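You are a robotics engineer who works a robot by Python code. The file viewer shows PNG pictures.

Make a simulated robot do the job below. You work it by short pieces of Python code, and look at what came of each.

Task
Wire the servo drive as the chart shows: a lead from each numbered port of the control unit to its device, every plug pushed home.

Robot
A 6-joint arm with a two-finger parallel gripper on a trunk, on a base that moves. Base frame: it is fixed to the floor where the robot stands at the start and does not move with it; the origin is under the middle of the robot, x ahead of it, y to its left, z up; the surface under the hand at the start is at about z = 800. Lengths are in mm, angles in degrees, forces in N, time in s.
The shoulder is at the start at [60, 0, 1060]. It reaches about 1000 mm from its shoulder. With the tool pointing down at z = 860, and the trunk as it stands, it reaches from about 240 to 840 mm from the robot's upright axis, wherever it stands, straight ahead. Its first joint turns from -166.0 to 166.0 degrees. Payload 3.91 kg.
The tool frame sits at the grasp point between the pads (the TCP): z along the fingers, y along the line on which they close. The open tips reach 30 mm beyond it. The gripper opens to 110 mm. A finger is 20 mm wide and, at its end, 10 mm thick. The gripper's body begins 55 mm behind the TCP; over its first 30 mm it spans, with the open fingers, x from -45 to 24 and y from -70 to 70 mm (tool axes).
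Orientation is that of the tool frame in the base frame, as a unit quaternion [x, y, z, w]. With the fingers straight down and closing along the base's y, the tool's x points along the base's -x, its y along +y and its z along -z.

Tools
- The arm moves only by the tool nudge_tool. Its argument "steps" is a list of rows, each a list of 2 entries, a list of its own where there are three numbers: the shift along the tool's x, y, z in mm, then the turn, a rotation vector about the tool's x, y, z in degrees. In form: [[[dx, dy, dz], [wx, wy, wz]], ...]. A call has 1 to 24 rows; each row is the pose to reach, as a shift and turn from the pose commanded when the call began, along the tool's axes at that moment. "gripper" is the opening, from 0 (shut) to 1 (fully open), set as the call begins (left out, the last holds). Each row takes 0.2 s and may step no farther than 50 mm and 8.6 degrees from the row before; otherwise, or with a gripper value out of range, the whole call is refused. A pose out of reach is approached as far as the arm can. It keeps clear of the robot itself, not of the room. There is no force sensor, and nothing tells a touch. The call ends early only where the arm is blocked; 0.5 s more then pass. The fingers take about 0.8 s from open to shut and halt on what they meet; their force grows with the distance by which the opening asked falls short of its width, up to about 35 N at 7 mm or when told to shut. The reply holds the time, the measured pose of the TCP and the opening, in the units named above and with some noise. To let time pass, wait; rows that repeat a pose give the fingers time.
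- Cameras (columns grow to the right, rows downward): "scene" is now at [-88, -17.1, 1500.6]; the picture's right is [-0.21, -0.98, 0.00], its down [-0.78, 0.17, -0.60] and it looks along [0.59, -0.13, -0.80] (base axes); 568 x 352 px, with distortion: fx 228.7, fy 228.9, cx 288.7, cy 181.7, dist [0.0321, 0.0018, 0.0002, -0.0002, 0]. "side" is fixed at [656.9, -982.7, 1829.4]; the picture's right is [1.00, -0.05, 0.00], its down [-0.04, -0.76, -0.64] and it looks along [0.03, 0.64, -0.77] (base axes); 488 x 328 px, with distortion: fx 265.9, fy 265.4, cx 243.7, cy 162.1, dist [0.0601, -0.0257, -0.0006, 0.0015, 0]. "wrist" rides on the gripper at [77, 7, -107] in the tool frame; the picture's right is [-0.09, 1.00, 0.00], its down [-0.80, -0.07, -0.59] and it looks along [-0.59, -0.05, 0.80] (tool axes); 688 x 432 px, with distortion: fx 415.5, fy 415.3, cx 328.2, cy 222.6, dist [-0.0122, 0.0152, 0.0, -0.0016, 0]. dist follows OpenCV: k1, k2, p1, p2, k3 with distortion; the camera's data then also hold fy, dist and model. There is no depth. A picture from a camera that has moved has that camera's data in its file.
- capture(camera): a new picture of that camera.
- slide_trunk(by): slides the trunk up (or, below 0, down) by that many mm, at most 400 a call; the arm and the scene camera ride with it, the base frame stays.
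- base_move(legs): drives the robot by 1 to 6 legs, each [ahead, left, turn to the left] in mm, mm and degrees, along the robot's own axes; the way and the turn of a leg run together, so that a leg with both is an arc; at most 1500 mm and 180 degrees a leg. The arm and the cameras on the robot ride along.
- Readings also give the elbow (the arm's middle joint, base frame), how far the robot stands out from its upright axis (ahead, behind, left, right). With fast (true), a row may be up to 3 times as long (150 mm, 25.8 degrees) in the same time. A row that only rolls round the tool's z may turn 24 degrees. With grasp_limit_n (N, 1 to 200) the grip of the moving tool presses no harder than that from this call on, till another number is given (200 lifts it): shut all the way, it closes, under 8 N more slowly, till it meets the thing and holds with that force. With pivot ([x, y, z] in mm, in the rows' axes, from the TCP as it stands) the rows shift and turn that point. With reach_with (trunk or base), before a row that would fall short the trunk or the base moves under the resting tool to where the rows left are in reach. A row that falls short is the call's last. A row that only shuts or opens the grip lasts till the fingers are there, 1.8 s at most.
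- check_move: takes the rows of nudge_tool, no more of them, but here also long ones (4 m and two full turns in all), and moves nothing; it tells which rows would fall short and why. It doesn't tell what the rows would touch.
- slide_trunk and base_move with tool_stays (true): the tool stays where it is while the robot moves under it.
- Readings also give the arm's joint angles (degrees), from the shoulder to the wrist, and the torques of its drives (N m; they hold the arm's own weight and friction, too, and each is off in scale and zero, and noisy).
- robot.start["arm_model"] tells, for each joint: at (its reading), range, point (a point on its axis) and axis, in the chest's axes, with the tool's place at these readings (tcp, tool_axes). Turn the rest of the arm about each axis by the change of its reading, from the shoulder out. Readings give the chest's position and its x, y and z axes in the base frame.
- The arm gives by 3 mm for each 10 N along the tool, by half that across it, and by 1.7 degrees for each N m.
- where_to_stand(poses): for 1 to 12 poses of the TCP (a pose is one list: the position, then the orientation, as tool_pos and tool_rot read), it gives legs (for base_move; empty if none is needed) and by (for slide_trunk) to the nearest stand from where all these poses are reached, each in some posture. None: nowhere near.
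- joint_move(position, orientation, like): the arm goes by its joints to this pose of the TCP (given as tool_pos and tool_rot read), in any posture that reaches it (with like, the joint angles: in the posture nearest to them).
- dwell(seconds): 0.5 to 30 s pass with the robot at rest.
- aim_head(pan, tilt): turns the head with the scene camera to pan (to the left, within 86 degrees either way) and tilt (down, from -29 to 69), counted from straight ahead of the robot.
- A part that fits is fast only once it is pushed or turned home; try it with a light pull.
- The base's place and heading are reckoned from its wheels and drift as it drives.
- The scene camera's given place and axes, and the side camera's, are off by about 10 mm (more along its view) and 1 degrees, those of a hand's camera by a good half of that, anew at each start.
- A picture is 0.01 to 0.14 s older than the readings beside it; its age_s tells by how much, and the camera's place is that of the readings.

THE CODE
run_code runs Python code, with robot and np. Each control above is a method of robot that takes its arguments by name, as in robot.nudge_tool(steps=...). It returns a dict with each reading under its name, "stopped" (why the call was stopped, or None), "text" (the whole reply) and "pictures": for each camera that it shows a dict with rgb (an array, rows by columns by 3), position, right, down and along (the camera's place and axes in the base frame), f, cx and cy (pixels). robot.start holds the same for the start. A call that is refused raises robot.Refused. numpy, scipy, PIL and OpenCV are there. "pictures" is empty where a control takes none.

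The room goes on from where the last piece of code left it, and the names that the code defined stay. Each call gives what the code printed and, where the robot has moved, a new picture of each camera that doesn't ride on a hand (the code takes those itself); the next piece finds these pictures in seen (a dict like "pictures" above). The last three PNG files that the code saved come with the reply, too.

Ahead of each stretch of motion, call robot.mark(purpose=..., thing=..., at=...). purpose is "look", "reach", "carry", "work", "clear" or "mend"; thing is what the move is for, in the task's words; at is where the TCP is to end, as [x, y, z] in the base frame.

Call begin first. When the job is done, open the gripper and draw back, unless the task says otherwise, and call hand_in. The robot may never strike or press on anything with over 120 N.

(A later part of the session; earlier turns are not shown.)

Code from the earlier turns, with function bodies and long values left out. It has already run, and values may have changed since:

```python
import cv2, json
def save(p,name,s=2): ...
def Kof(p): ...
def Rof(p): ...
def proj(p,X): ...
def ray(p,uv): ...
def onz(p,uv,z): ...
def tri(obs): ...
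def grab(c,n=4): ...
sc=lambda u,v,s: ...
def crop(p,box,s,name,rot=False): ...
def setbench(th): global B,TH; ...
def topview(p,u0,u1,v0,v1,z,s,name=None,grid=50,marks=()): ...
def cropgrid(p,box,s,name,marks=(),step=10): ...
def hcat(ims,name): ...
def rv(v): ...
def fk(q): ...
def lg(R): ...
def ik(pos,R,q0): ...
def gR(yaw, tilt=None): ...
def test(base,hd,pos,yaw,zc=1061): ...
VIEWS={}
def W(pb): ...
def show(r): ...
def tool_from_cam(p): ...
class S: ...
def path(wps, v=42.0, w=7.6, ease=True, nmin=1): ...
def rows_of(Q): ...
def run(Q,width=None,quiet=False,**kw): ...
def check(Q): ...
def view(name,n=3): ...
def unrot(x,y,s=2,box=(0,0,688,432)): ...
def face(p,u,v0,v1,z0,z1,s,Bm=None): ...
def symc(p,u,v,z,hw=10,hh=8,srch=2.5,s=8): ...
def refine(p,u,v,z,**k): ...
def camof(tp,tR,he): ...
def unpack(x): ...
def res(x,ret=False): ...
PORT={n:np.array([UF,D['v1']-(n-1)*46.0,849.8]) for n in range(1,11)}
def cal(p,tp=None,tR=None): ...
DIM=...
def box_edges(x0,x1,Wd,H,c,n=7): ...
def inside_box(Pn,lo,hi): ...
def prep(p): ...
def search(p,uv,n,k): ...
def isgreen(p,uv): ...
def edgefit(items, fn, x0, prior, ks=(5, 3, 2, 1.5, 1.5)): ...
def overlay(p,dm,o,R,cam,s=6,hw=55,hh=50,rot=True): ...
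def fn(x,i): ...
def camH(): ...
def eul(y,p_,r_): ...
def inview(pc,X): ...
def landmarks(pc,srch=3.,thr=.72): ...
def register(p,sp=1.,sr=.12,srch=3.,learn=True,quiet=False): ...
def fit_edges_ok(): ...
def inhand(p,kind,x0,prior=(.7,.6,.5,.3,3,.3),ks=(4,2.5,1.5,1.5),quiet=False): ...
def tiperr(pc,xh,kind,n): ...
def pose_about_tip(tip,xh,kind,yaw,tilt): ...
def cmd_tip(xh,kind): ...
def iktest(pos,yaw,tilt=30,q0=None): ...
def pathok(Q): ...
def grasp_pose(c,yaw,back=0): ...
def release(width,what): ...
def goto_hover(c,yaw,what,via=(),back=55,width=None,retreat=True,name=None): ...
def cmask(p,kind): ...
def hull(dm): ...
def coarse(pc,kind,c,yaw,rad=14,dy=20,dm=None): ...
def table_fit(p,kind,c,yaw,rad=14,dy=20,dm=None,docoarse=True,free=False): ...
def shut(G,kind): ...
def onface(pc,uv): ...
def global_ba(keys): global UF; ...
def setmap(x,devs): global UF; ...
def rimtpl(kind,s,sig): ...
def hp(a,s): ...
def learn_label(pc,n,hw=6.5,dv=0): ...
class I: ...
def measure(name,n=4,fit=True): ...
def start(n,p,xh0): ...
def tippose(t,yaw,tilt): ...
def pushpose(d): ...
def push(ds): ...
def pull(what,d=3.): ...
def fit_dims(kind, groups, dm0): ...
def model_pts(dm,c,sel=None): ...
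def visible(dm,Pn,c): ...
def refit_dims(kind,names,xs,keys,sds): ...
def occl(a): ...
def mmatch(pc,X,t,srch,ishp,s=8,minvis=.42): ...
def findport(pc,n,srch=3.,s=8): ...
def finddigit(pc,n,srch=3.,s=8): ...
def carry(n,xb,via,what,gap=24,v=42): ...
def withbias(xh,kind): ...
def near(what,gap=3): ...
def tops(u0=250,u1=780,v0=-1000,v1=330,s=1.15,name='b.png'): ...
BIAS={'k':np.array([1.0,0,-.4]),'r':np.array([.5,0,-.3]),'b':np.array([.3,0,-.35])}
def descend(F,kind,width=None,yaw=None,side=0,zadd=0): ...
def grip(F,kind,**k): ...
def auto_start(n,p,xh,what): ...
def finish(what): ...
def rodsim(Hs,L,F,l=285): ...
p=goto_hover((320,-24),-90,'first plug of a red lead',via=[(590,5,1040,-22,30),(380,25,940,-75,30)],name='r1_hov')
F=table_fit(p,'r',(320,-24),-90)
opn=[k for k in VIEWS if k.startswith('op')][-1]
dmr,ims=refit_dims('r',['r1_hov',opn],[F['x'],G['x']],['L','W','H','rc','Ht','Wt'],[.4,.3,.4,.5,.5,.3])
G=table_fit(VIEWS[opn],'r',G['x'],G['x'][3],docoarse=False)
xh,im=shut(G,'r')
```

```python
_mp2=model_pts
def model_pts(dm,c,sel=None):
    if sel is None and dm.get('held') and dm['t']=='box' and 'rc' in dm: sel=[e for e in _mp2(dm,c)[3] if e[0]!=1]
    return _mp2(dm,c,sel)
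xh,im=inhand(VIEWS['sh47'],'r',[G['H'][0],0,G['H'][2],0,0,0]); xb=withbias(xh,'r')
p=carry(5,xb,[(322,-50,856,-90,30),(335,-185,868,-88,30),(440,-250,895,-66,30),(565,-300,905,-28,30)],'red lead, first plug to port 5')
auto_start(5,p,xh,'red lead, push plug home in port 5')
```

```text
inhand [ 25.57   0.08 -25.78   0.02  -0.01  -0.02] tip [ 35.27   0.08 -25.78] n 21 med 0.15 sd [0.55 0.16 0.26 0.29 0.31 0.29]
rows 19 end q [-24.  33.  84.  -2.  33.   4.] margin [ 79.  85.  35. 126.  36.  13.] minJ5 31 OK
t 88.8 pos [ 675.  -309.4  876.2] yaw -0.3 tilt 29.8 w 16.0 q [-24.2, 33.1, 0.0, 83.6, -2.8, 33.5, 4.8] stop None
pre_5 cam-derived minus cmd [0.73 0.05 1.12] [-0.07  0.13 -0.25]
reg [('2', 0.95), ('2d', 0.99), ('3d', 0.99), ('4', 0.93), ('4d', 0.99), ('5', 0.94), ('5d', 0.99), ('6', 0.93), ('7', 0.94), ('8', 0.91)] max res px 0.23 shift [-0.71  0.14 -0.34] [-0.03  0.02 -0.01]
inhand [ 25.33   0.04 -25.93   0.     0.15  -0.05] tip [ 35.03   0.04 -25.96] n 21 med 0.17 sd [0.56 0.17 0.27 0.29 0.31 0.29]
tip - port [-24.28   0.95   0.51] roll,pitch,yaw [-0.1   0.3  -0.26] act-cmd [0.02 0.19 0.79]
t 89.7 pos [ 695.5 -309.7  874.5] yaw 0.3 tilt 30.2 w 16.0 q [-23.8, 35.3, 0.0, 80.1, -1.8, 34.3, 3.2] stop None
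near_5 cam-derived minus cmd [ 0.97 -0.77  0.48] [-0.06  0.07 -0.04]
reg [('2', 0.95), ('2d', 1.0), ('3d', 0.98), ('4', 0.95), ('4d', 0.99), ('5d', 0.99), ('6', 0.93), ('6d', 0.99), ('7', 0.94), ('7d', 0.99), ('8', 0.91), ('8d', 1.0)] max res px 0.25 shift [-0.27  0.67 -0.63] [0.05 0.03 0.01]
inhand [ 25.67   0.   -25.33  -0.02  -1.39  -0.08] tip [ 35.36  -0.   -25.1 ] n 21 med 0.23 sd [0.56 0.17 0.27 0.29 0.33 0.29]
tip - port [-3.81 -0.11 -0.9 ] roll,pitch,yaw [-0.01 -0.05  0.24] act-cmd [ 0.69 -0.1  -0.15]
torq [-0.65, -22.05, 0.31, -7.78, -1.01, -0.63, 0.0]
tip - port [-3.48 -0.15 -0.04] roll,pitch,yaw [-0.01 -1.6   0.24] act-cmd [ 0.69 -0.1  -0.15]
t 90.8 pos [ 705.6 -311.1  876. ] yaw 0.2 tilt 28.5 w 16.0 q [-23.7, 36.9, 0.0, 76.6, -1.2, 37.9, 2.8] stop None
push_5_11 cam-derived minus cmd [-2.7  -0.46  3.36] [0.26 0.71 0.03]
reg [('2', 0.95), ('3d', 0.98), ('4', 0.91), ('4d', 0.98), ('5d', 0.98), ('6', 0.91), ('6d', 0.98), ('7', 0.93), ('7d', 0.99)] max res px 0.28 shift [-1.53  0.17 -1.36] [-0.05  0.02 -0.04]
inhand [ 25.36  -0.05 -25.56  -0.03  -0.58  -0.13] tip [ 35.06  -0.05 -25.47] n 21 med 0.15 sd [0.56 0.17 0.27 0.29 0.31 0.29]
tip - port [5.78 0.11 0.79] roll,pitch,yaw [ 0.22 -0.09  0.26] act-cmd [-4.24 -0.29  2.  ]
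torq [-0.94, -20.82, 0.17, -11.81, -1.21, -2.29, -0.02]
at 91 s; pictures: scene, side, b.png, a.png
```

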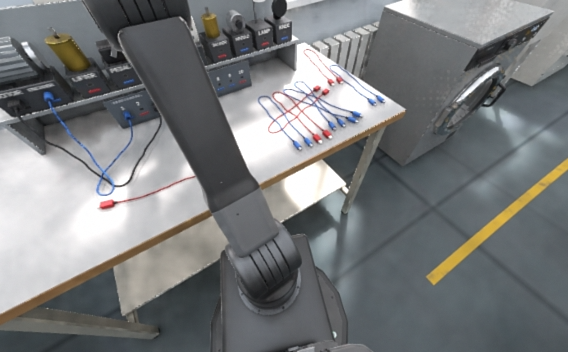

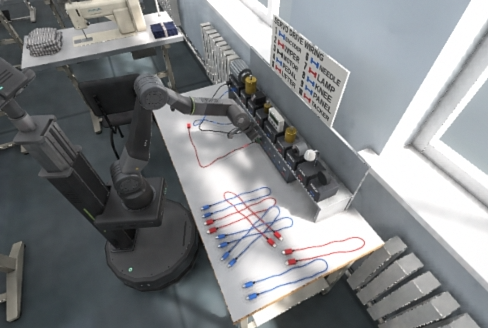

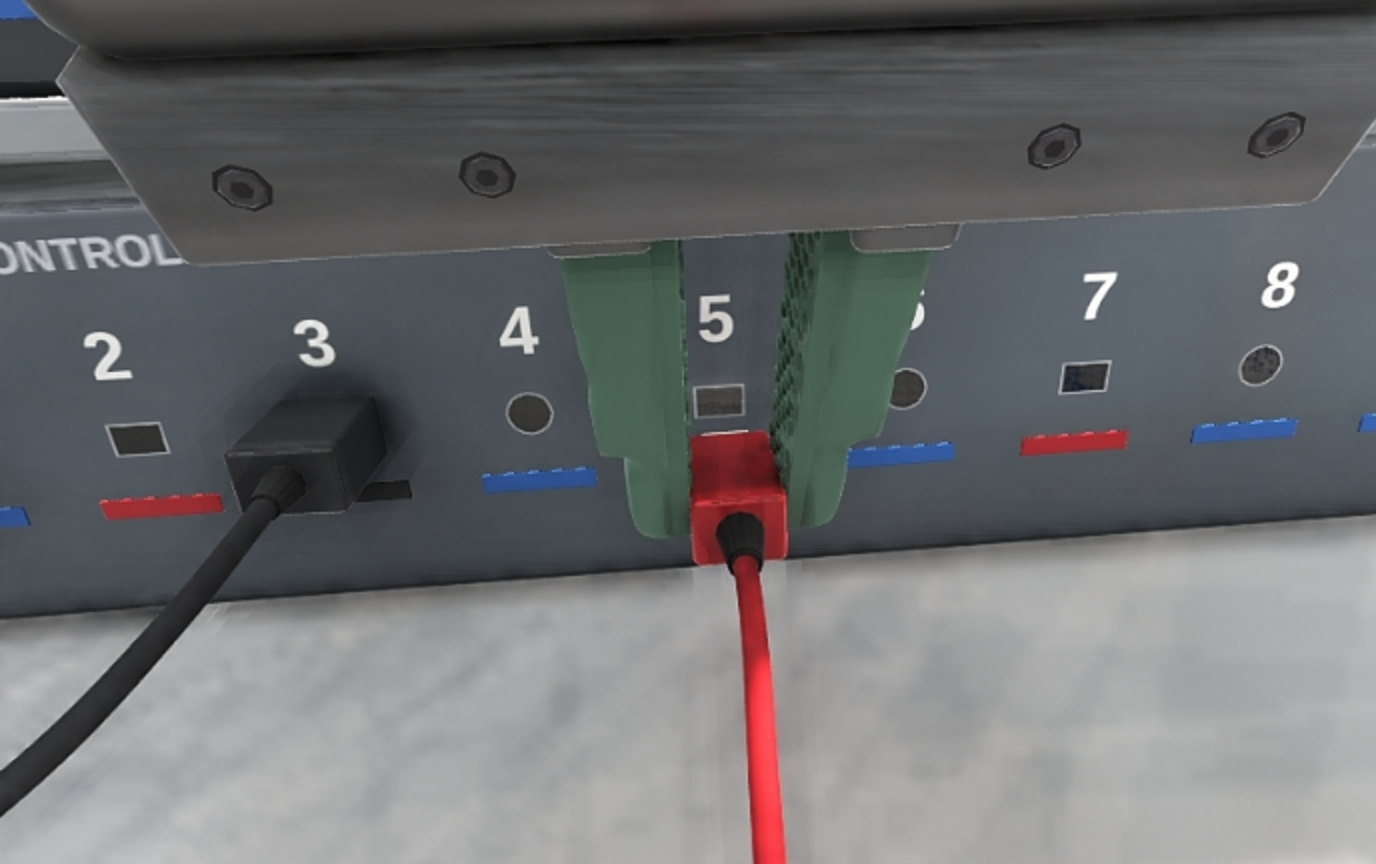

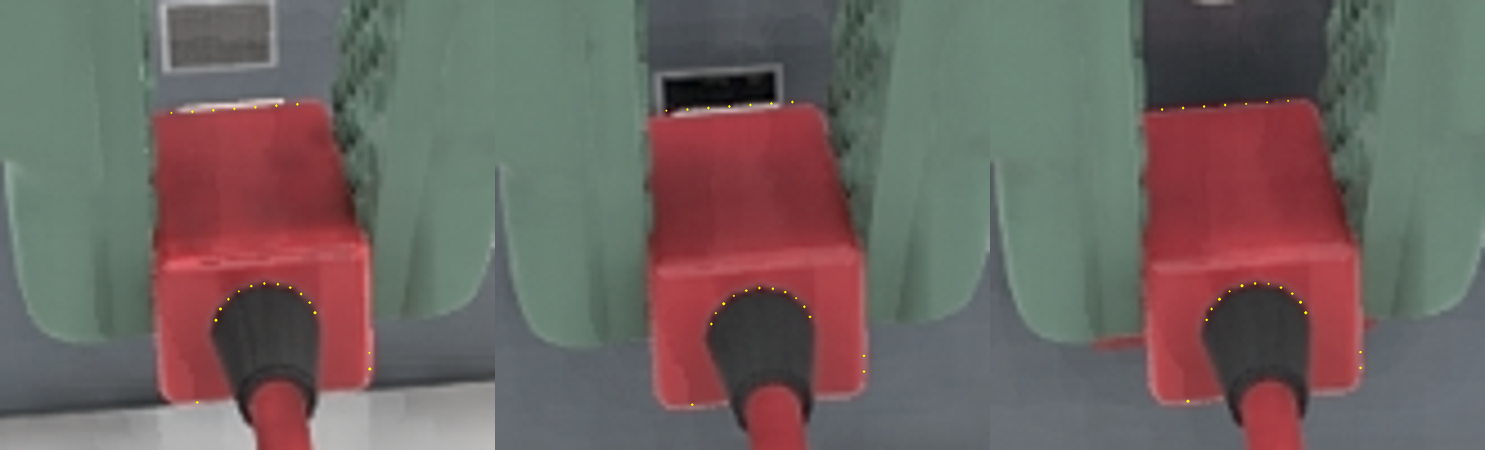

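```python
_inhand=inhand
def inhand(p,kind,x0,**k):
    if kind!='r': return _inhand(p,kind,x0,**k)
    q={a:b for a,b in p.items() if a!='f32'}; a=p['rgb'].astype(np.float32); red=a[...,0]-.5*(a[...,1]+a[...,2])
    q['f32']=cv2.GaussianBlur(np.dstack([red,red*0,red*0]).astype(np.float32),(0,0),.6); return _inhand(q,kind,x0,**k)
for k in ('sh47','pre_5','near_5','push_5_11'): xx,_=inhand(VIEWS[k],'r',xh)
I.xh=xx; I.xb_old=I.xb.copy(); tiperr(I.pc,withbias(xx,'r'),'r',5)
finish('red lead, light pull at port 5'); tiperr(I.pc,withbias(I.last,'r'),'r',5); tops()
```

```text
inhand [ 25.44   0.04 -25.59   0.02  -0.09  -0.08] tip [ 35.14   0.04 -25.57] n 21 med 0.10 sd [0.55 0.17 0.26 0.29 0.31 0.29]
inhand [ 25.24  -0.02 -25.71   0.03  -0.01  -0.09] tip [ 34.94  -0.01 -25.71] n 21 med 0.12 sd [0.56 0.17 0.27 0.29 0.3  0.29]
inhand [ 25.28   0.01 -25.74   0.03  -0.02  -0.08] tip [ 34.98   0.02 -25.74] n 21 med 0.14 sd [0.56 0.17 0.26 0.29 0.31 0.29]
inhand [ 25.34  -0.03 -25.68   0.05  -0.25  -0.09] tip [ 35.04  -0.03 -25.64] n 21 med 0.11 sd [0.56 0.17 0.26 0.29 0.3  0.29]
tip - port [5.44 0.08 0.25] roll,pitch,yaw [0.22 1.06 0.26] act-cmd [-4.24 -0.29  2.  ]
t 91.6 pos [ 709.6 -310.4  876.5] yaw 0.2 tilt 29.3 w 16.0 q [-23.9, 37.6, 0.0, 76.1, -2.0, 37.4, 3.6] stop None
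push_5_23 cam-derived minus cmd [-11.9   -0.19   2.95] [-0.08  1.13 -0.28]
reg [('2', 0.94), ('3d', 0.99), ('4', 0.94), ('4d', 0.99), ('5d', 0.97), ('6', 0.95), ('6d', 0.99), ('7', 0.94), ('7d', 0.99)] max res px 0.22 shift [0.05 0.02 0.4 ] [-0.04  0.01  0.05]
inhand [ 25.08  -0.07 -25.56   0.06  -0.15  -0.17] tip [ 34.78  -0.06 -25.54] n 21 med 0.11 sd [0.56 0.17 0.27 0.29 0.3  0.29]
tip - port [10.    0.17  0.69] roll,pitch,yaw [-0.12 -0.58  0.04] act-cmd [-11.84  -0.17   3.35]
torq [-2.24, -18.46, 0.21, -17.18, -1.54, -5.24, -0.03]
t 92.4 pos [ 709.5 -310.5  876.5] yaw 0.2 tilt 29.3 w 16.0 q [-23.8, 36.8, 0.0, 76.8, -1.6, 37.1, 3.1] stop None
pull_5 cam-derived minus cmd [ 3.18  0.32 -0.86] [ 0.07 -0.48 -0.1 ]
reg [('2', 0.94), ('3d', 0.99), ('4', 0.94), ('4d', 0.99), ('5d', 0.97), ('6', 0.94), ('6d', 0.99), ('7', 0.94), ('7d', 0.99)] max res px 0.24 shift [ 0.13 -0.43  0.42] [0.02 0.   0.02]
inhand [ 25.08  -0.09 -25.56   0.06  -0.19  -0.16] tip [ 34.78  -0.08 -25.53] n 21 med 0.12 sd [0.56 0.17 0.27 0.29 0.3  0.29]
tip - port [9.88 0.19 0.75] roll,pitch,yaw [ 0.1  -0.57  0.19] act-cmd [ 3.32 -0.1  -0.44]
torq [-1.12, -24.08, 0.43, -5.99, -0.68, 0.79, -0.05]
PULL moved -0.12
tip - port [9.29 0.09 0.33] roll,pitch,yaw [0.09 0.63 0.19] act-cmd [ 3.32 -0.1  -0.44]
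at 92 s; pictures: scene, side, a.png, b.png
```

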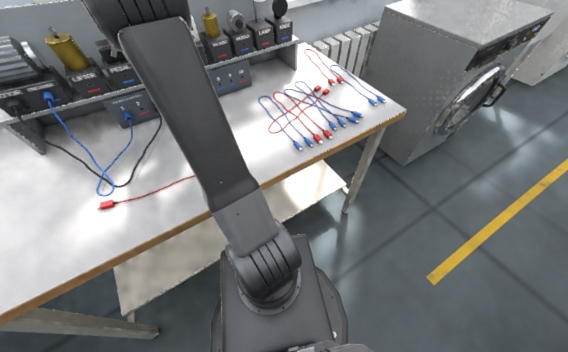

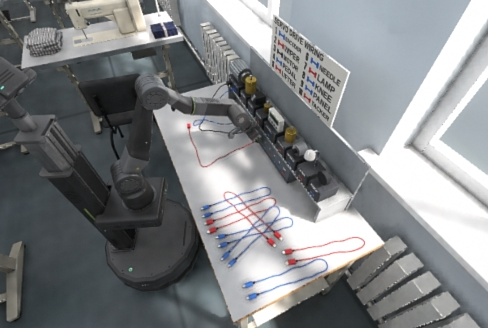

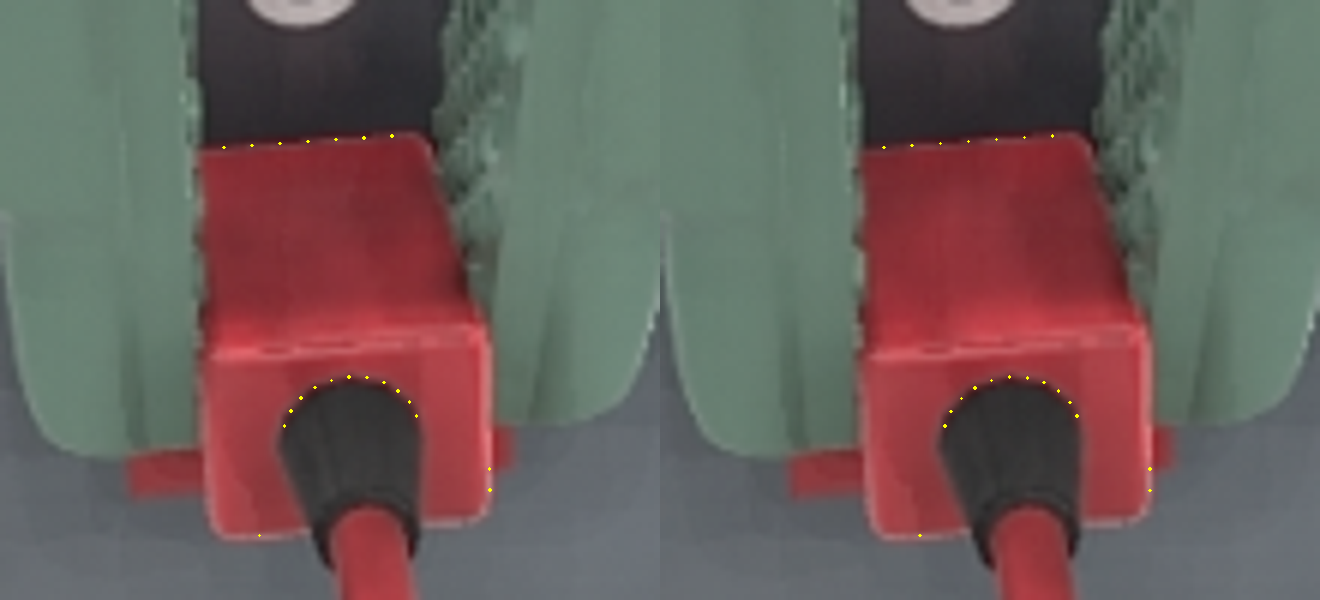

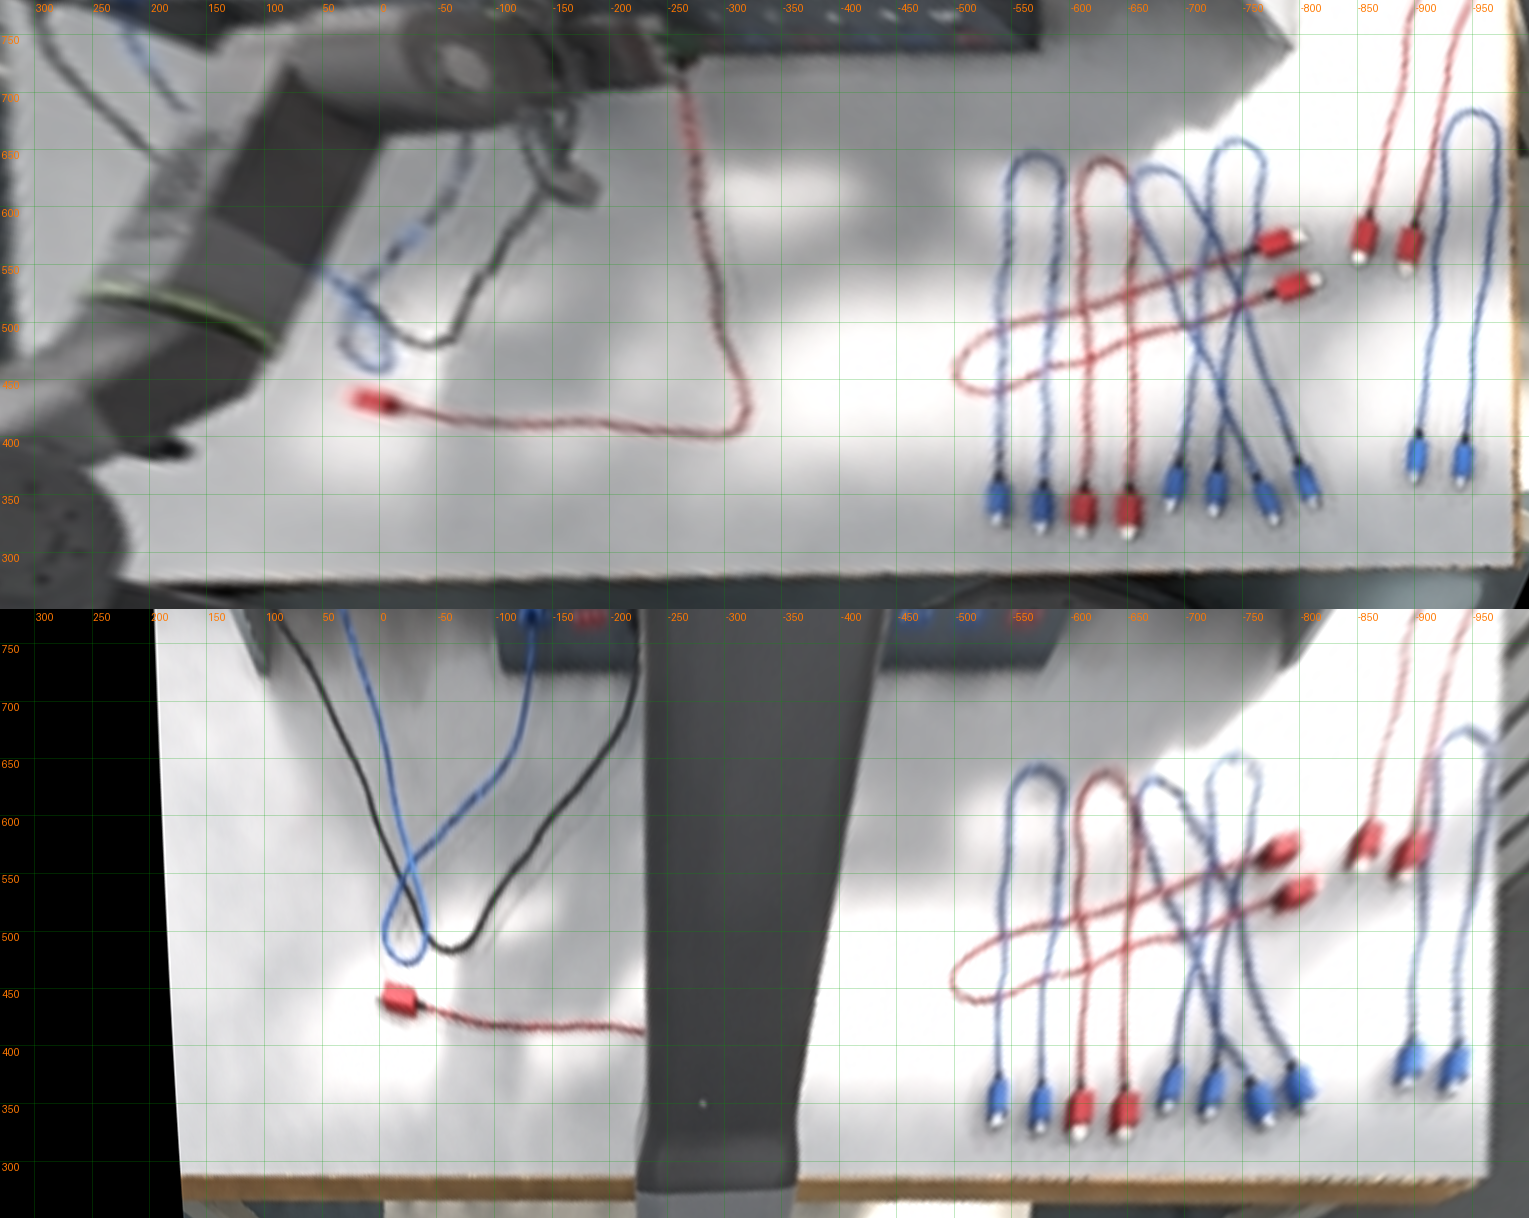

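```python
BIAS['r']=np.array([1.0,0,-.55]); SH=27.0
release(24,'red plug in port 5')
p=goto_hover((436,-9),76,'second plug of the red lead',via=[(590,-270,950,18,30),(450,-110,935,60,30)],name='r2_hov')
crop(p,(0,0,688,432),2,'b.png',True)
F=table_fit(p,'r',(436,-9),76); F['im'].save('a.png')
```

```text
rows 13 end q [-51.  15. 103.  31.  45. -65.] margin [113.  84.  49. 133.  66. 107.] minJ5 38 OK
t 96.8 pos [425.6 -49.7 880.5] yaw 75.7 tilt 29.8 w 23.7 q [-50.9, 14.5, 0.0, 102.9, 30.4, 45.0, -64.8] stop None
r2_hov cam-derived minus cmd [ 1.66 -0.76  2.6 ] [-0.15 -0.17 -0.21]
plug centre [440.49  -0.18 807.64  75.06  -0.49  -0.25] n 58 med 0.26 sd [0.2  0.61 0.44 0.25 0.3  0.52]
at 97 s; pictures: scene, side, b.png, a.png
```

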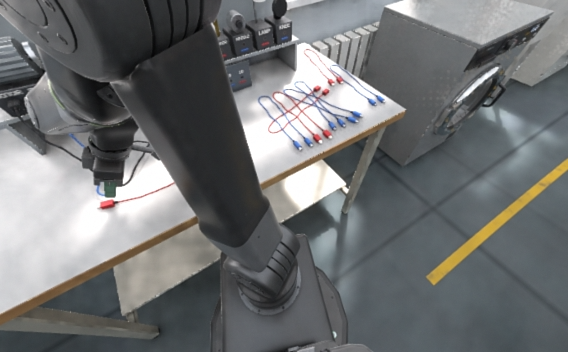

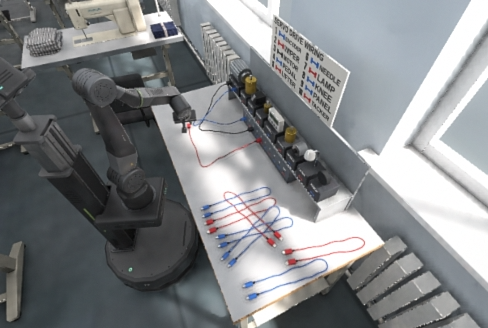

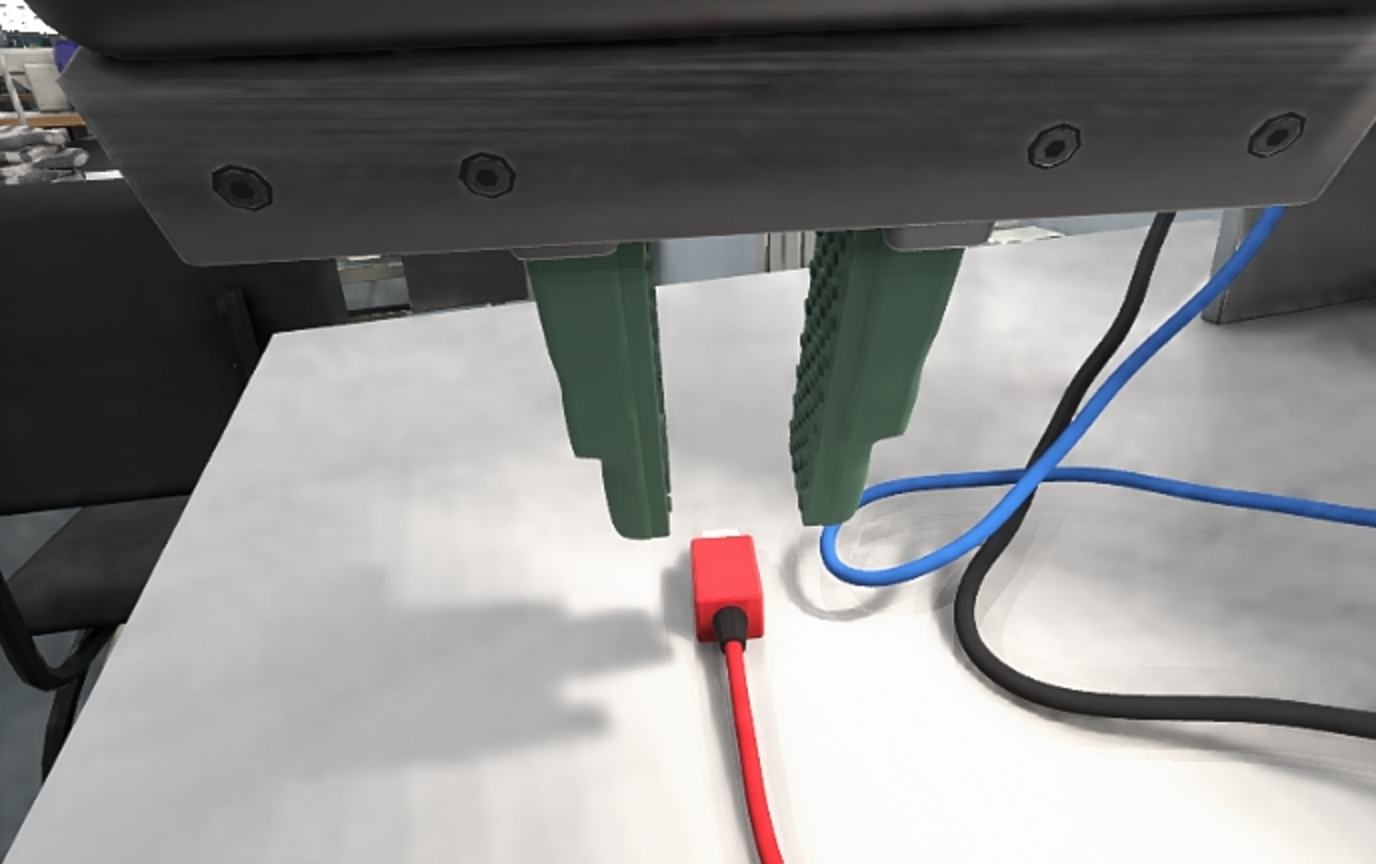

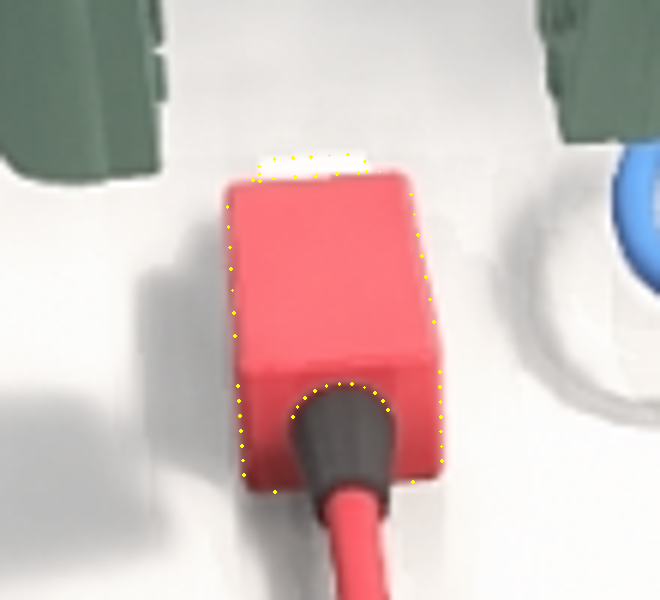

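```python
_tfc=tool_from_cam
def tool_from_cam(p):
    tp,tR=_tfc(p)
    if 'r' in p and 'cmd' in p:
        tp=(tp+np.array(p['r']['tool_pos']))/2
        if p.get('free'): tp=(2*tp+B@(p['cmd'][0]+[0,0,.6]))/3
    return tp,tR
_table_fit=table_fit
def table_fit(p,*a,**k):
    p['free']=True; return _table_fit(p,*a,**k)
F=table_fit(VIEWS['r2_hov'],'r',F['x'],F['x'][3],rad=3.5,dy=5); print(F['off'])
xh=grip(F,'r',side=1.2); xb=withbias(xh,'r')
p=carry('LIFTER',xb,[(432,-25,880,72,30),(520,-70,975,40,30)],'red lead, second plug to LIFTER')
auto_start('LIFTER',p,xh,'red lead, push plug home in LIFTER')
```

```text
plug centre [438.82  -1.2  807.16  75.06  -0.24  -0.3 ] n 58 med 0.19 sd [0.2  0.59 0.43 0.24 0.29 0.51]
[ 0.404 -0.507  1.173]
rows 5 end q [-55.  22. 103.  34.  36. -66.] margin [109.  96.  49. 130.  71. 106.] minJ5 36 OK
t 98.1 pos [434.2 -13.8 832. ] yaw 75.3 tilt 29.6 w 23.7 q [-55.0, 22.1, 0.0, 102.8, 33.4, 36.7, -65.7] stop None
op54 cam-derived minus cmd [ 0.19 -0.79  1.18] [-0.24  0.01  0.12]
plug centre [438.57  -1.03 806.52  74.99   0.21  -0.25] n 54 med 0.22 sd [0.21 0.59 0.33 0.23 0.25 0.43]
in hand (open) [ 27.3   -1.22 -25.92  -0.18  -0.03  -0.2 ]
t 98.9 pos [433.8 -14.1 831.7] yaw 75.3 tilt 29.6 w 15.5 q [-55.0, 22.1, 0.0, 102.9, 33.4, 36.6, -65.7] stop None
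sh55 cam-derived minus cmd [-0.08 -1.07  0.84] [-0.27  0.02  0.12]
inhand [ 27.65  -0.12 -25.39   0.01  -0.08   0.  ] tip [ 37.35  -0.12 -25.37] n 21 med 0.06 sd [0.55 0.16 0.26 0.29 0.3  0.29]
rows 13 end q [-48.  30.  72. -16.  52.  33.] margin [109.  88.  49. 132.  63. 110.] minJ5 39 OK
t 102.6 pos [671.2 -92.8 988.1] yaw 0.2 tilt 30.1 w 15.5 q [-47.9, 29.8, 0.0, 71.6, -16.4, 52.2, 33.2] stop None
pre_LIFTER cam-derived minus cmd [-1.14  0.33  3.21] [-0.11 -0.14  0.28]
reg [('1d', 0.98), ('2', 0.89), ('2d', 0.98), ('3d', 0.97), ('4', 0.92), ('4d', 0.99), ('MOTORd', 0.99), ('LIFTER', 0.93), ('PEDAL', 0.9)] max res px 0.27 shift [-0.61 -0.03 -0.41] [-0.1   0.16 -0.19]
inhand [ 27.47  -0.21 -25.3    0.03  -0.22  -0.03] tip [ 37.17  -0.21 -25.26] n 21 med 0.12 sd [0.56 0.17 0.26 0.29 0.31 0.29]
tip - port [-25.95   1.18   2.9 ] roll,pitch,yaw [-0.2  -0.19  0.09] act-cmd [-1.75  0.3   2.81]
t 103.3 pos [694.4 -94.1 983.3] yaw -0.2 tilt 29.7 w 15.5 q [-46.7, 32.8, 0.0, 67.5, -15.3, 53.4, 31.6] stop None
near_LIFTER cam-derived minus cmd [ 0.38 -0.77  0.09] [-0.1   0.14 -0.03]
reg [('1d', 0.98), ('2', 0.91), ('2d', 0.98), ('3d', 0.97), ('4', 0.91), ('4d', 0.99), ('LIFTERd', 0.99), ('PEDAL', 0.86)] max res px 0.22 shift [-1.36  0.54  0.23] [ 0.01  0.14 -0.1 ]
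inhand [ 27.27  -0.23 -25.19   0.03  -0.17  -0.07] tip [ 36.97  -0.23 -25.16] n 21 med 0.09 sd [0.56 0.17 0.26 0.29 0.3  0.29]
tip - port [-3.85 -0.63 -2.66] roll,pitch,yaw [-0.1   0.26 -0.22] act-cmd [-0.98 -0.23  0.32]
torq [-0.25, -21.9, 0.09, -9.15, -1.27, -0.53, -0.01]
tip - port [-4.05 -0.65 -2.55] roll,pitch,yaw [-0.1   0.3  -0.22] act-cmd [-0.98 -0.23  0.32]
Traceback (most recent call last):
  File "code51", line 15, in <module>
    auto_start('LIFTER',p,xh,'red lead, push plug home in LIFTER')
    ~~~~~~~~~~^^^^^^^^^^^^^^^^^^^^^^^^^^^^^^^^^^^^^^^^^^^^^^^^^^^^
  File "code43", line 9, in auto_start
    else: raise RuntimeError('off line')
          ^^^^^^^^^^^^^^^^^^^^^^^^^^^^^^
RuntimeError: off line
at 103 s; pictures: scene, side, a.png, b.png
```

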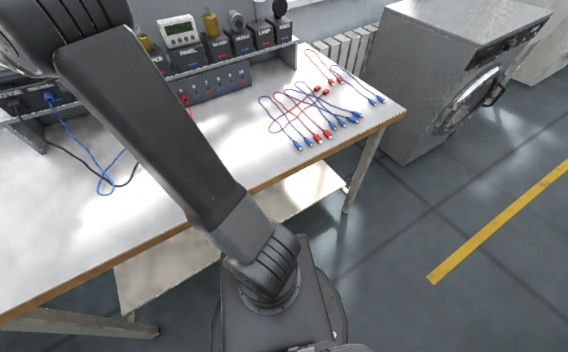

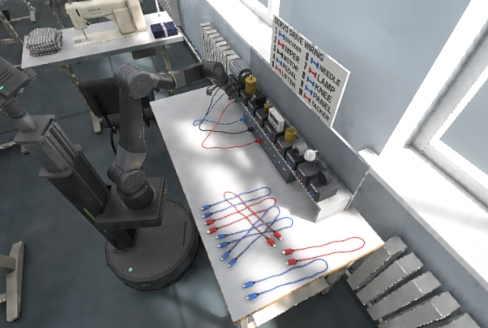

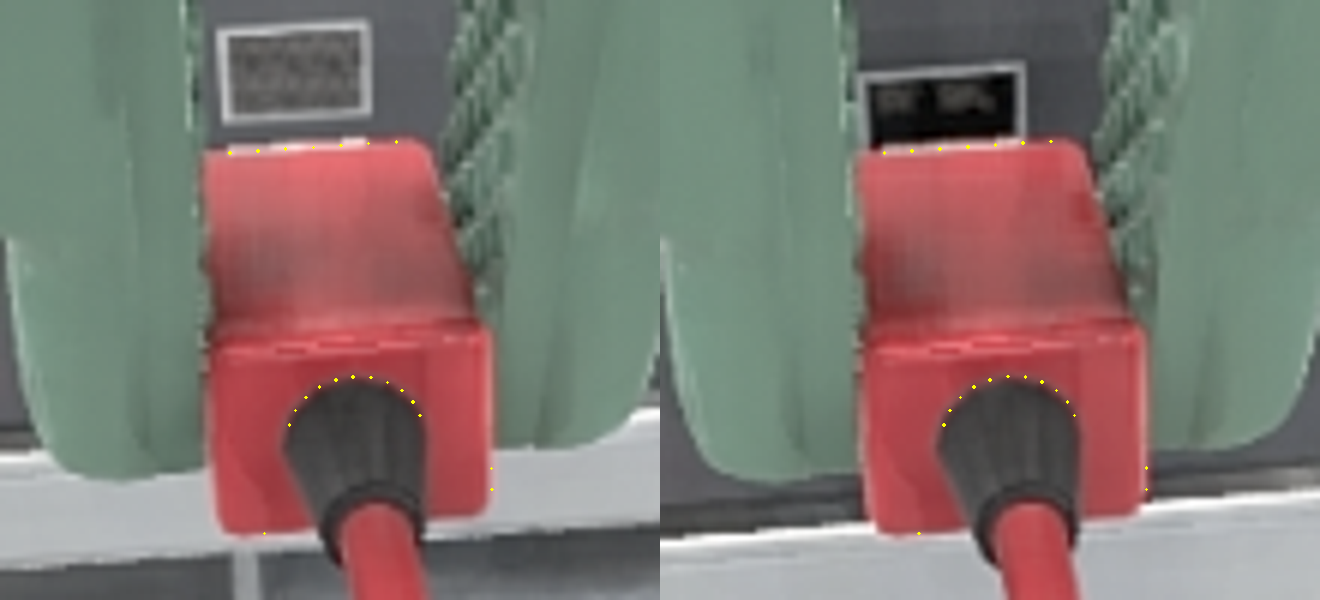

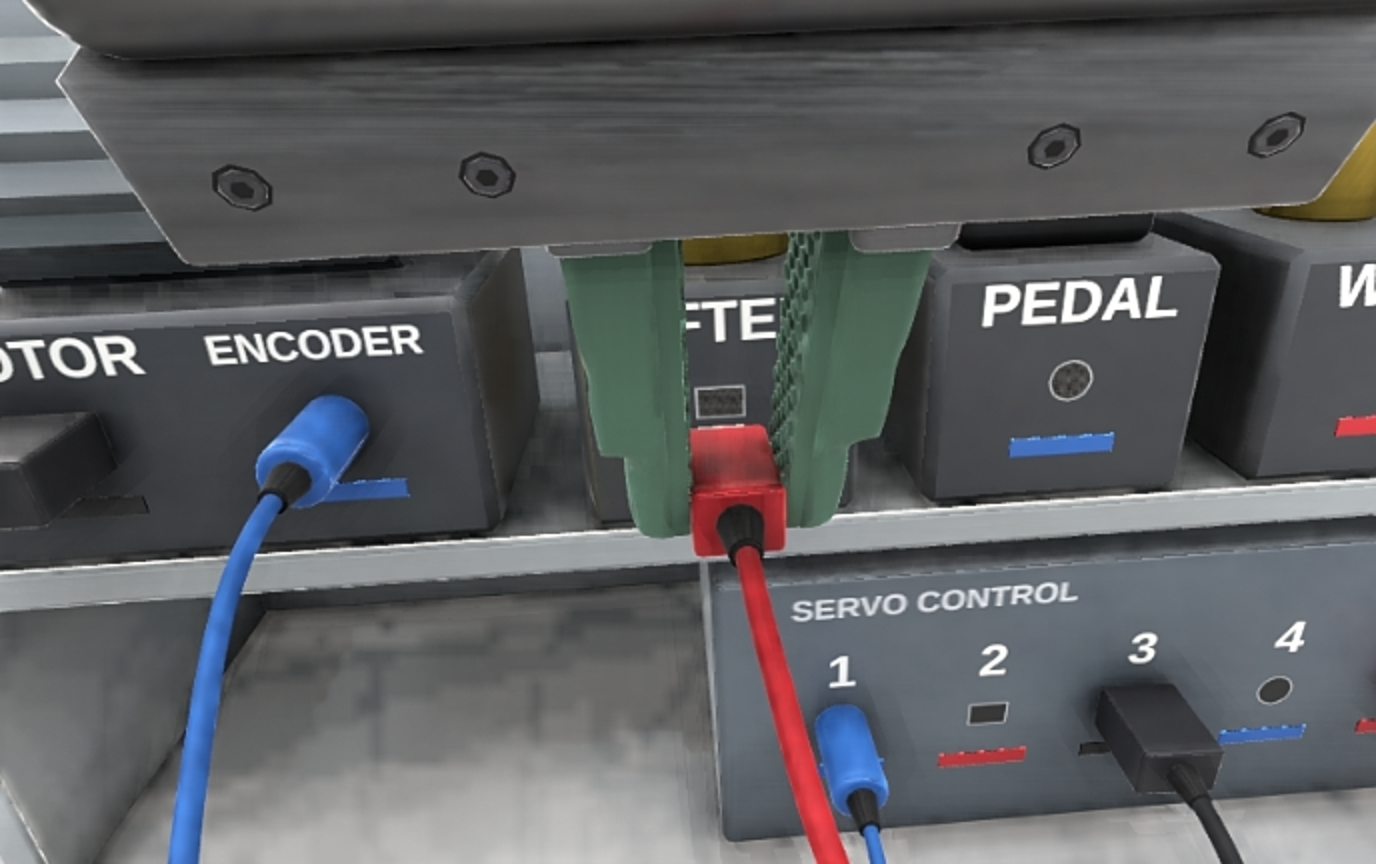

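```python
def realign(gap=2.5):
    run([tippose(I.t0-[gap,0,0],I.yw,I.tl)]); measure('al_%s'%I.n); I.t0=cmd_tip(I.xb,I.kind)-I.e
OFF0=np.array([-.8,0,-.1])
def near(what,gap=4.5):
    robot.mark(purpose='work',thing=what,at=W(pose_about_tip(PORT[I.n]+[10,0,0],I.xb,I.kind,0,30)))
    dev_=(I.pc['tp']-S.p)-OFF0
    t=cmd_tip(I.xb,I.kind)-I.e+.7*dev_; tl=S.tilt+I.a[1]; yw=S.yaw-.5*I.a[2]
    run(path([tippose(t-[gap+9,0,0],yw,tl),tippose(t-[gap,0,0],yw,tl)],v=11,w=3)); measure('near_%s'%I.n)
    if np.abs(I.last[:3]-I.xh[:3]).max()<1.5 and abs(I.last[4]-I.xh[4])<3:
        I.xh=I.last; I.xb=withbias(I.xh,I.kind); I.e,I.a=tiperr(I.pc,I.xb,I.kind,I.n)
    I.t0=cmd_tip(I.xb,I.kind)-I.e; I.tl=S.tilt+I.a[1]; I.yw=S.yaw
def auto_start(n,p,xh,what):
    start(n,p,xh)
    if len(I.p['obs'])<2: I.im.save('a.png'); crop(p,(0,0,688,432),2,'b.png',True); raise RuntimeError('few landmarks')
    im0=I.im; near(what); im1=I.im
    hcat([im0,im1],'a.png'); crop(p,(0,0,688,432),2,'b.png',True)
    if len(I.p['obs'])<1: raise RuntimeError('no landmarks')
    if np.abs(I.e[1:]).max()>1.7: realign()
    if np.abs(I.e[1:]).max()>1.7: raise RuntimeError('off line')
    push([-2.5,1,5,11] if I.e[0]<-3 else [-1,1.5,5,11]); hcat([im0.resize((495,450)),im1.resize((495,450)),I.im.resize((495,450))],'a.png')
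realign()
if np.abs(I.e[1:]).max()<1.5:
    push([-1,1.5,5,11]); finish('red lead, light pull at LIFTER'); tiperr(I.pc,withbias(I.last,'r'),'r',I.n)
tops()
```

```text
t 103.9 pos [694.7 -93.4 985.7] yaw -0.2 tilt 29.8 w 15.5 q [-46.7, 33.0, 0.0, 66.8, -15.2, 53.9, 31.5] stop None
al_LIFTER cam-derived minus cmd [-0.38 -0.03  1.15] [-0.08  0.52  0.01]
reg [('1d', 0.98), ('2', 0.89), ('2d', 0.98), ('3d', 0.97), ('4', 0.92), ('4d', 0.99), ('LIFTERd', 0.99), ('PEDAL', 0.88)] max res px 0.24 shift [-0.42  0.1   0.18] [-0.01  0.05 -0.11]
inhand [ 27.06  -0.21 -25.09   0.02  -0.21  -0.1 ] tip [ 36.76  -0.21 -25.05] n 21 med 0.08 sd [0.56 0.17 0.26 0.29 0.3  0.29]
tip - port [-2.45  0.32  0.82] roll,pitch,yaw [-0.09  0.29 -0.19] act-cmd [-0.8   0.07  1.33]
torq [-0.1, -21.07, 0.22, -9.4, -1.19, -0.45, -0.05]
t 105.2 pos [704.3 -93.4 984. ] yaw -0.4 tilt 30.4 w 15.5 q [-46.4, 34.1, 0.0, 65.7, -15.7, 53.2, 31.6] stop None
push_LIFTER_11 cam-derived minus cmd [-3.84  0.16  1.75] [-0.13  0.32 -0.19]
reg [('1d', 0.98), ('2', 0.9), ('2d', 0.98), ('3d', 0.96), ('LIFTERd', 0.98), ('PEDAL', 0.86)] max res px 0.18 shift [-1.35 -0.3   0.53] [-0.01  0.14 -0.05]
inhand [ 27.09  -0.2  -25.03   0.01  -0.37  -0.08] tip [ 36.79  -0.2  -24.96] n 21 med 0.09 sd [0.56 0.17 0.26 0.29 0.31 0.29]
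tip - port [ 6.67 -0.15  0.05] roll,pitch,yaw [-0.15 -0.55 -0.33] act-cmd [-5.19 -0.14  2.28]
torq [0.67, -18.0, 0.18, -10.69, -1.45, -1.88, -0.06]
t 105.9 pos [707.4 -94.  984.2] yaw -0.4 tilt 30.3 w 15.5 q [-46.1, 34.9, 0.0, 64.5, -15.3, 53.8, 31.1] stop None
push_LIFTER_23 cam-derived minus cmd [-11.95  -0.71   4.15] [-0.14  1.4  -0.12]
reg [('1d', 0.98), ('2', 0.9), ('2d', 0.98), ('3d', 0.97), ('LIFTERd', 0.98), ('PEDAL', 0.83)] max res px 0.27 shift [-1.99  0.43  0.08] [-0.    0.12 -0.09]
inhand [ 27.06  -0.18 -25.02  -0.    -0.39  -0.09] tip [ 36.76  -0.18 -24.96] n 21 med 0.12 sd [0.57 0.17 0.26 0.29 0.31 0.29]
tip - port [ 9.45 -0.04  0.09] roll,pitch,yaw [-0.14 -0.38 -0.3 ] act-cmd [-13.94  -0.28   4.22]
torq [3.44, -16.8, 0.27, -16.01, -2.84, -5.2, -0.12]
t 106.7 pos [707.1 -94.  984.2] yaw -0.4 tilt 30.5 w 15.5 q [-46.4, 34.0, 0.0, 65.6, -15.7, 53.3, 31.5] stop None
pull_LIFTER cam-derived minus cmd [ 3.14 -0.27 -0.09] [-0.06 -0.32 -0.2 ]
reg [('1d', 0.98), ('2', 0.91), ('2d', 0.98), ('3d', 0.96), ('LIFTERd', 0.98), ('PEDAL', 0.86)] max res px 0.25 shift [-1.27  0.42  0.9 ] [-0.04  0.13 -0.02]
inhand [ 27.1   -0.14 -25.05   0.    -0.33  -0.08] tip [ 36.8   -0.14 -25.  ] n 20 med 0.13 sd [0.57 0.17 0.26 0.29 0.31 0.29]
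tip - port [ 9.47 -0.04  0.07] roll,pitch,yaw [-0.1  -0.47 -0.31] act-cmd [1.87 0.16 0.81]
torq [-2.19, -21.68, 0.34, -7.22, -0.4, 0.48, -0.1]
PULL moved 0.01
tip - port [9.3  0.04 0.23] roll,pitch,yaw [-0.1  -0.63 -0.31] act-cmd [1.87 0.16 0.81]
at 107 s; pictures: scene, side, a.png, b.png
```

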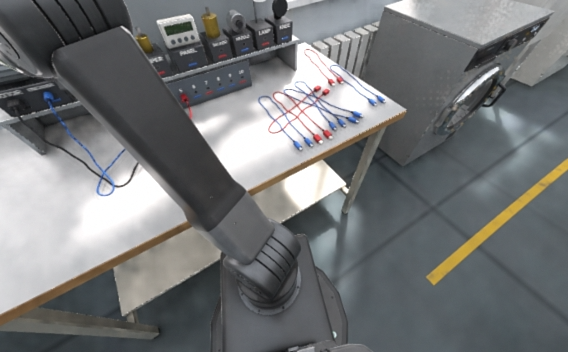

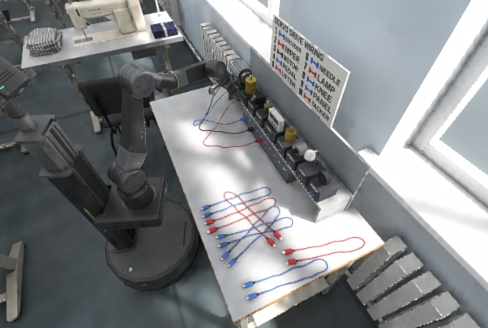

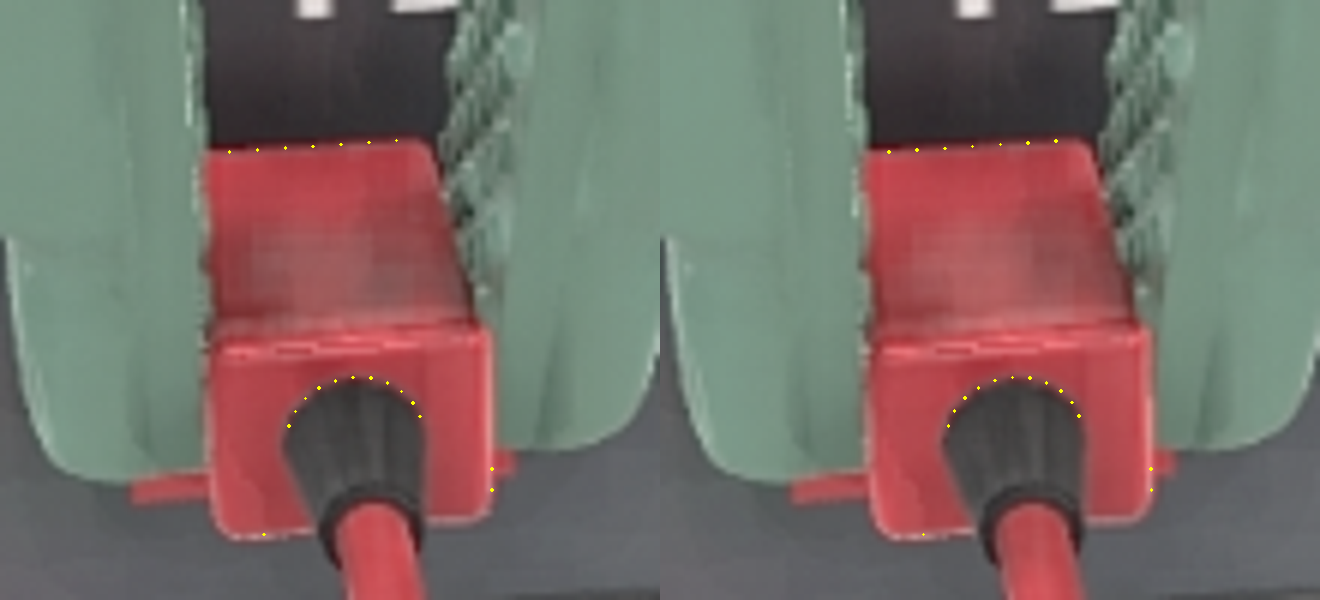

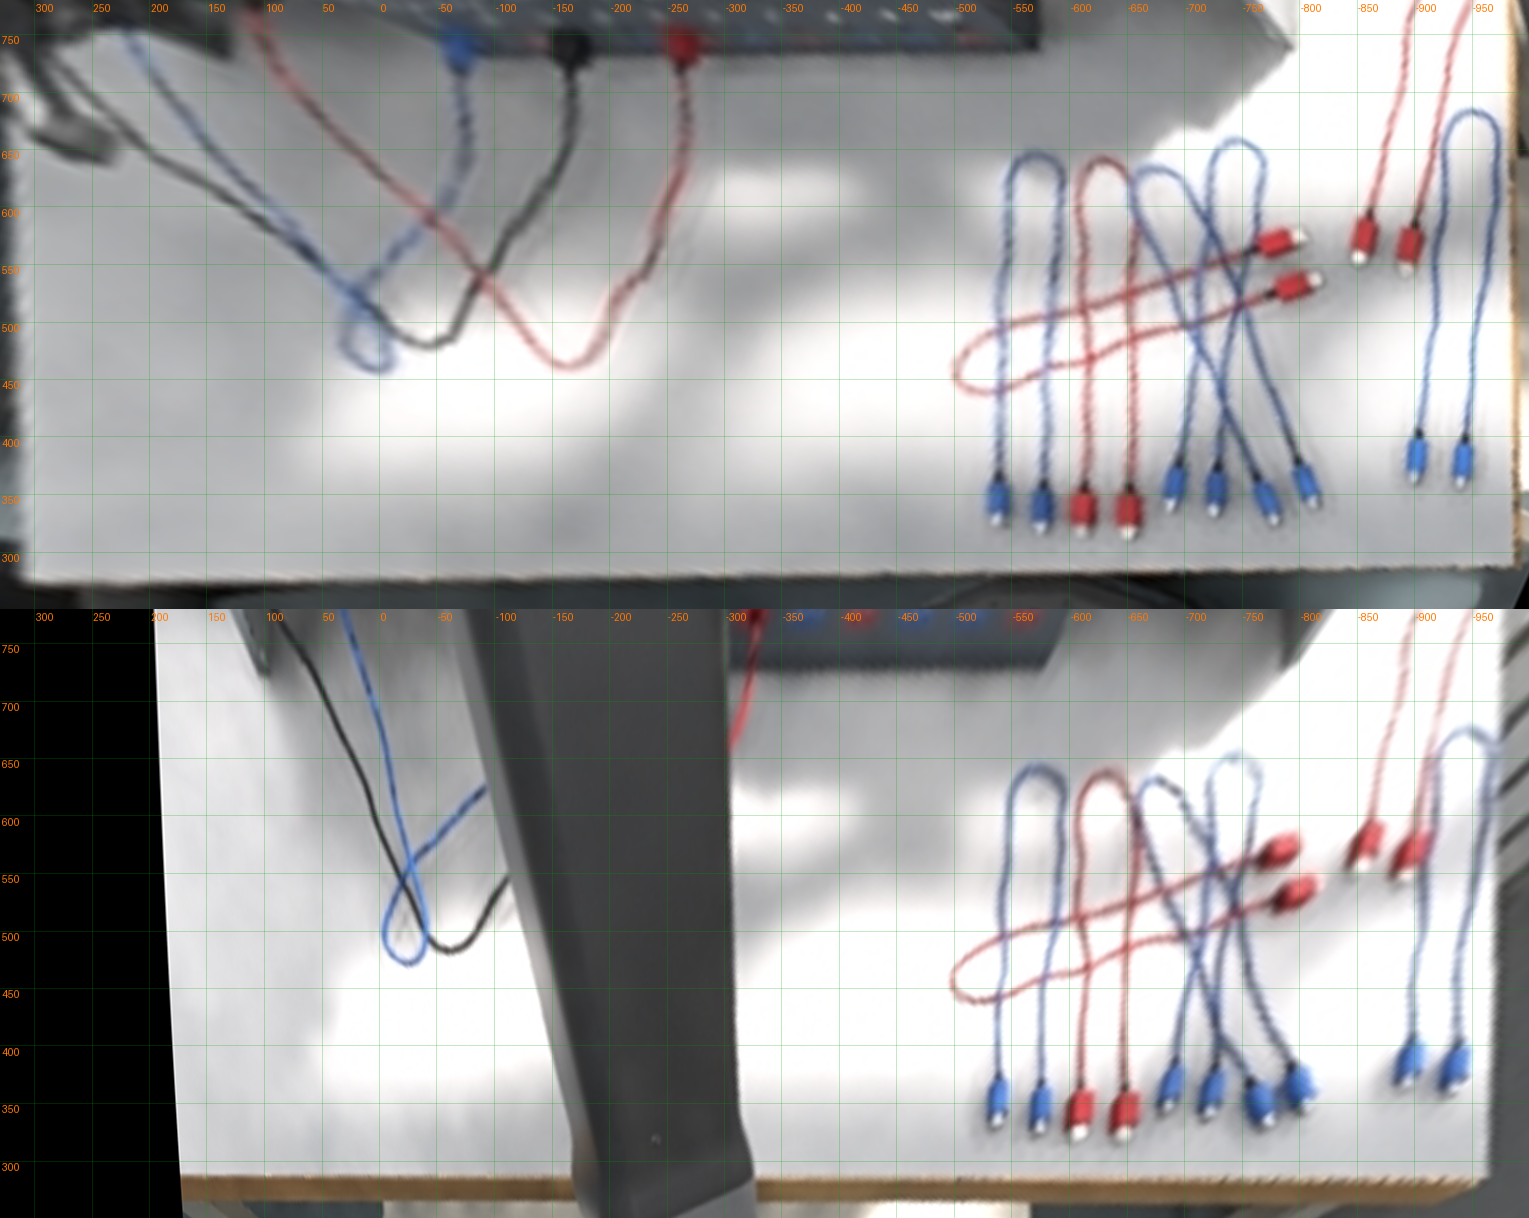

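```python
crop(VIEWS['s1'],(0,30,260,260),6,'a.png',True)
crop(VIEWS['b1_hov'],(400,110,688,310),5,'b.png',True)
crop(VIEWS['s2'],(0,150,170,330),7,'c.png',True)
```

```text
at 107 s; pictures: a.png, b.png, c.png
```

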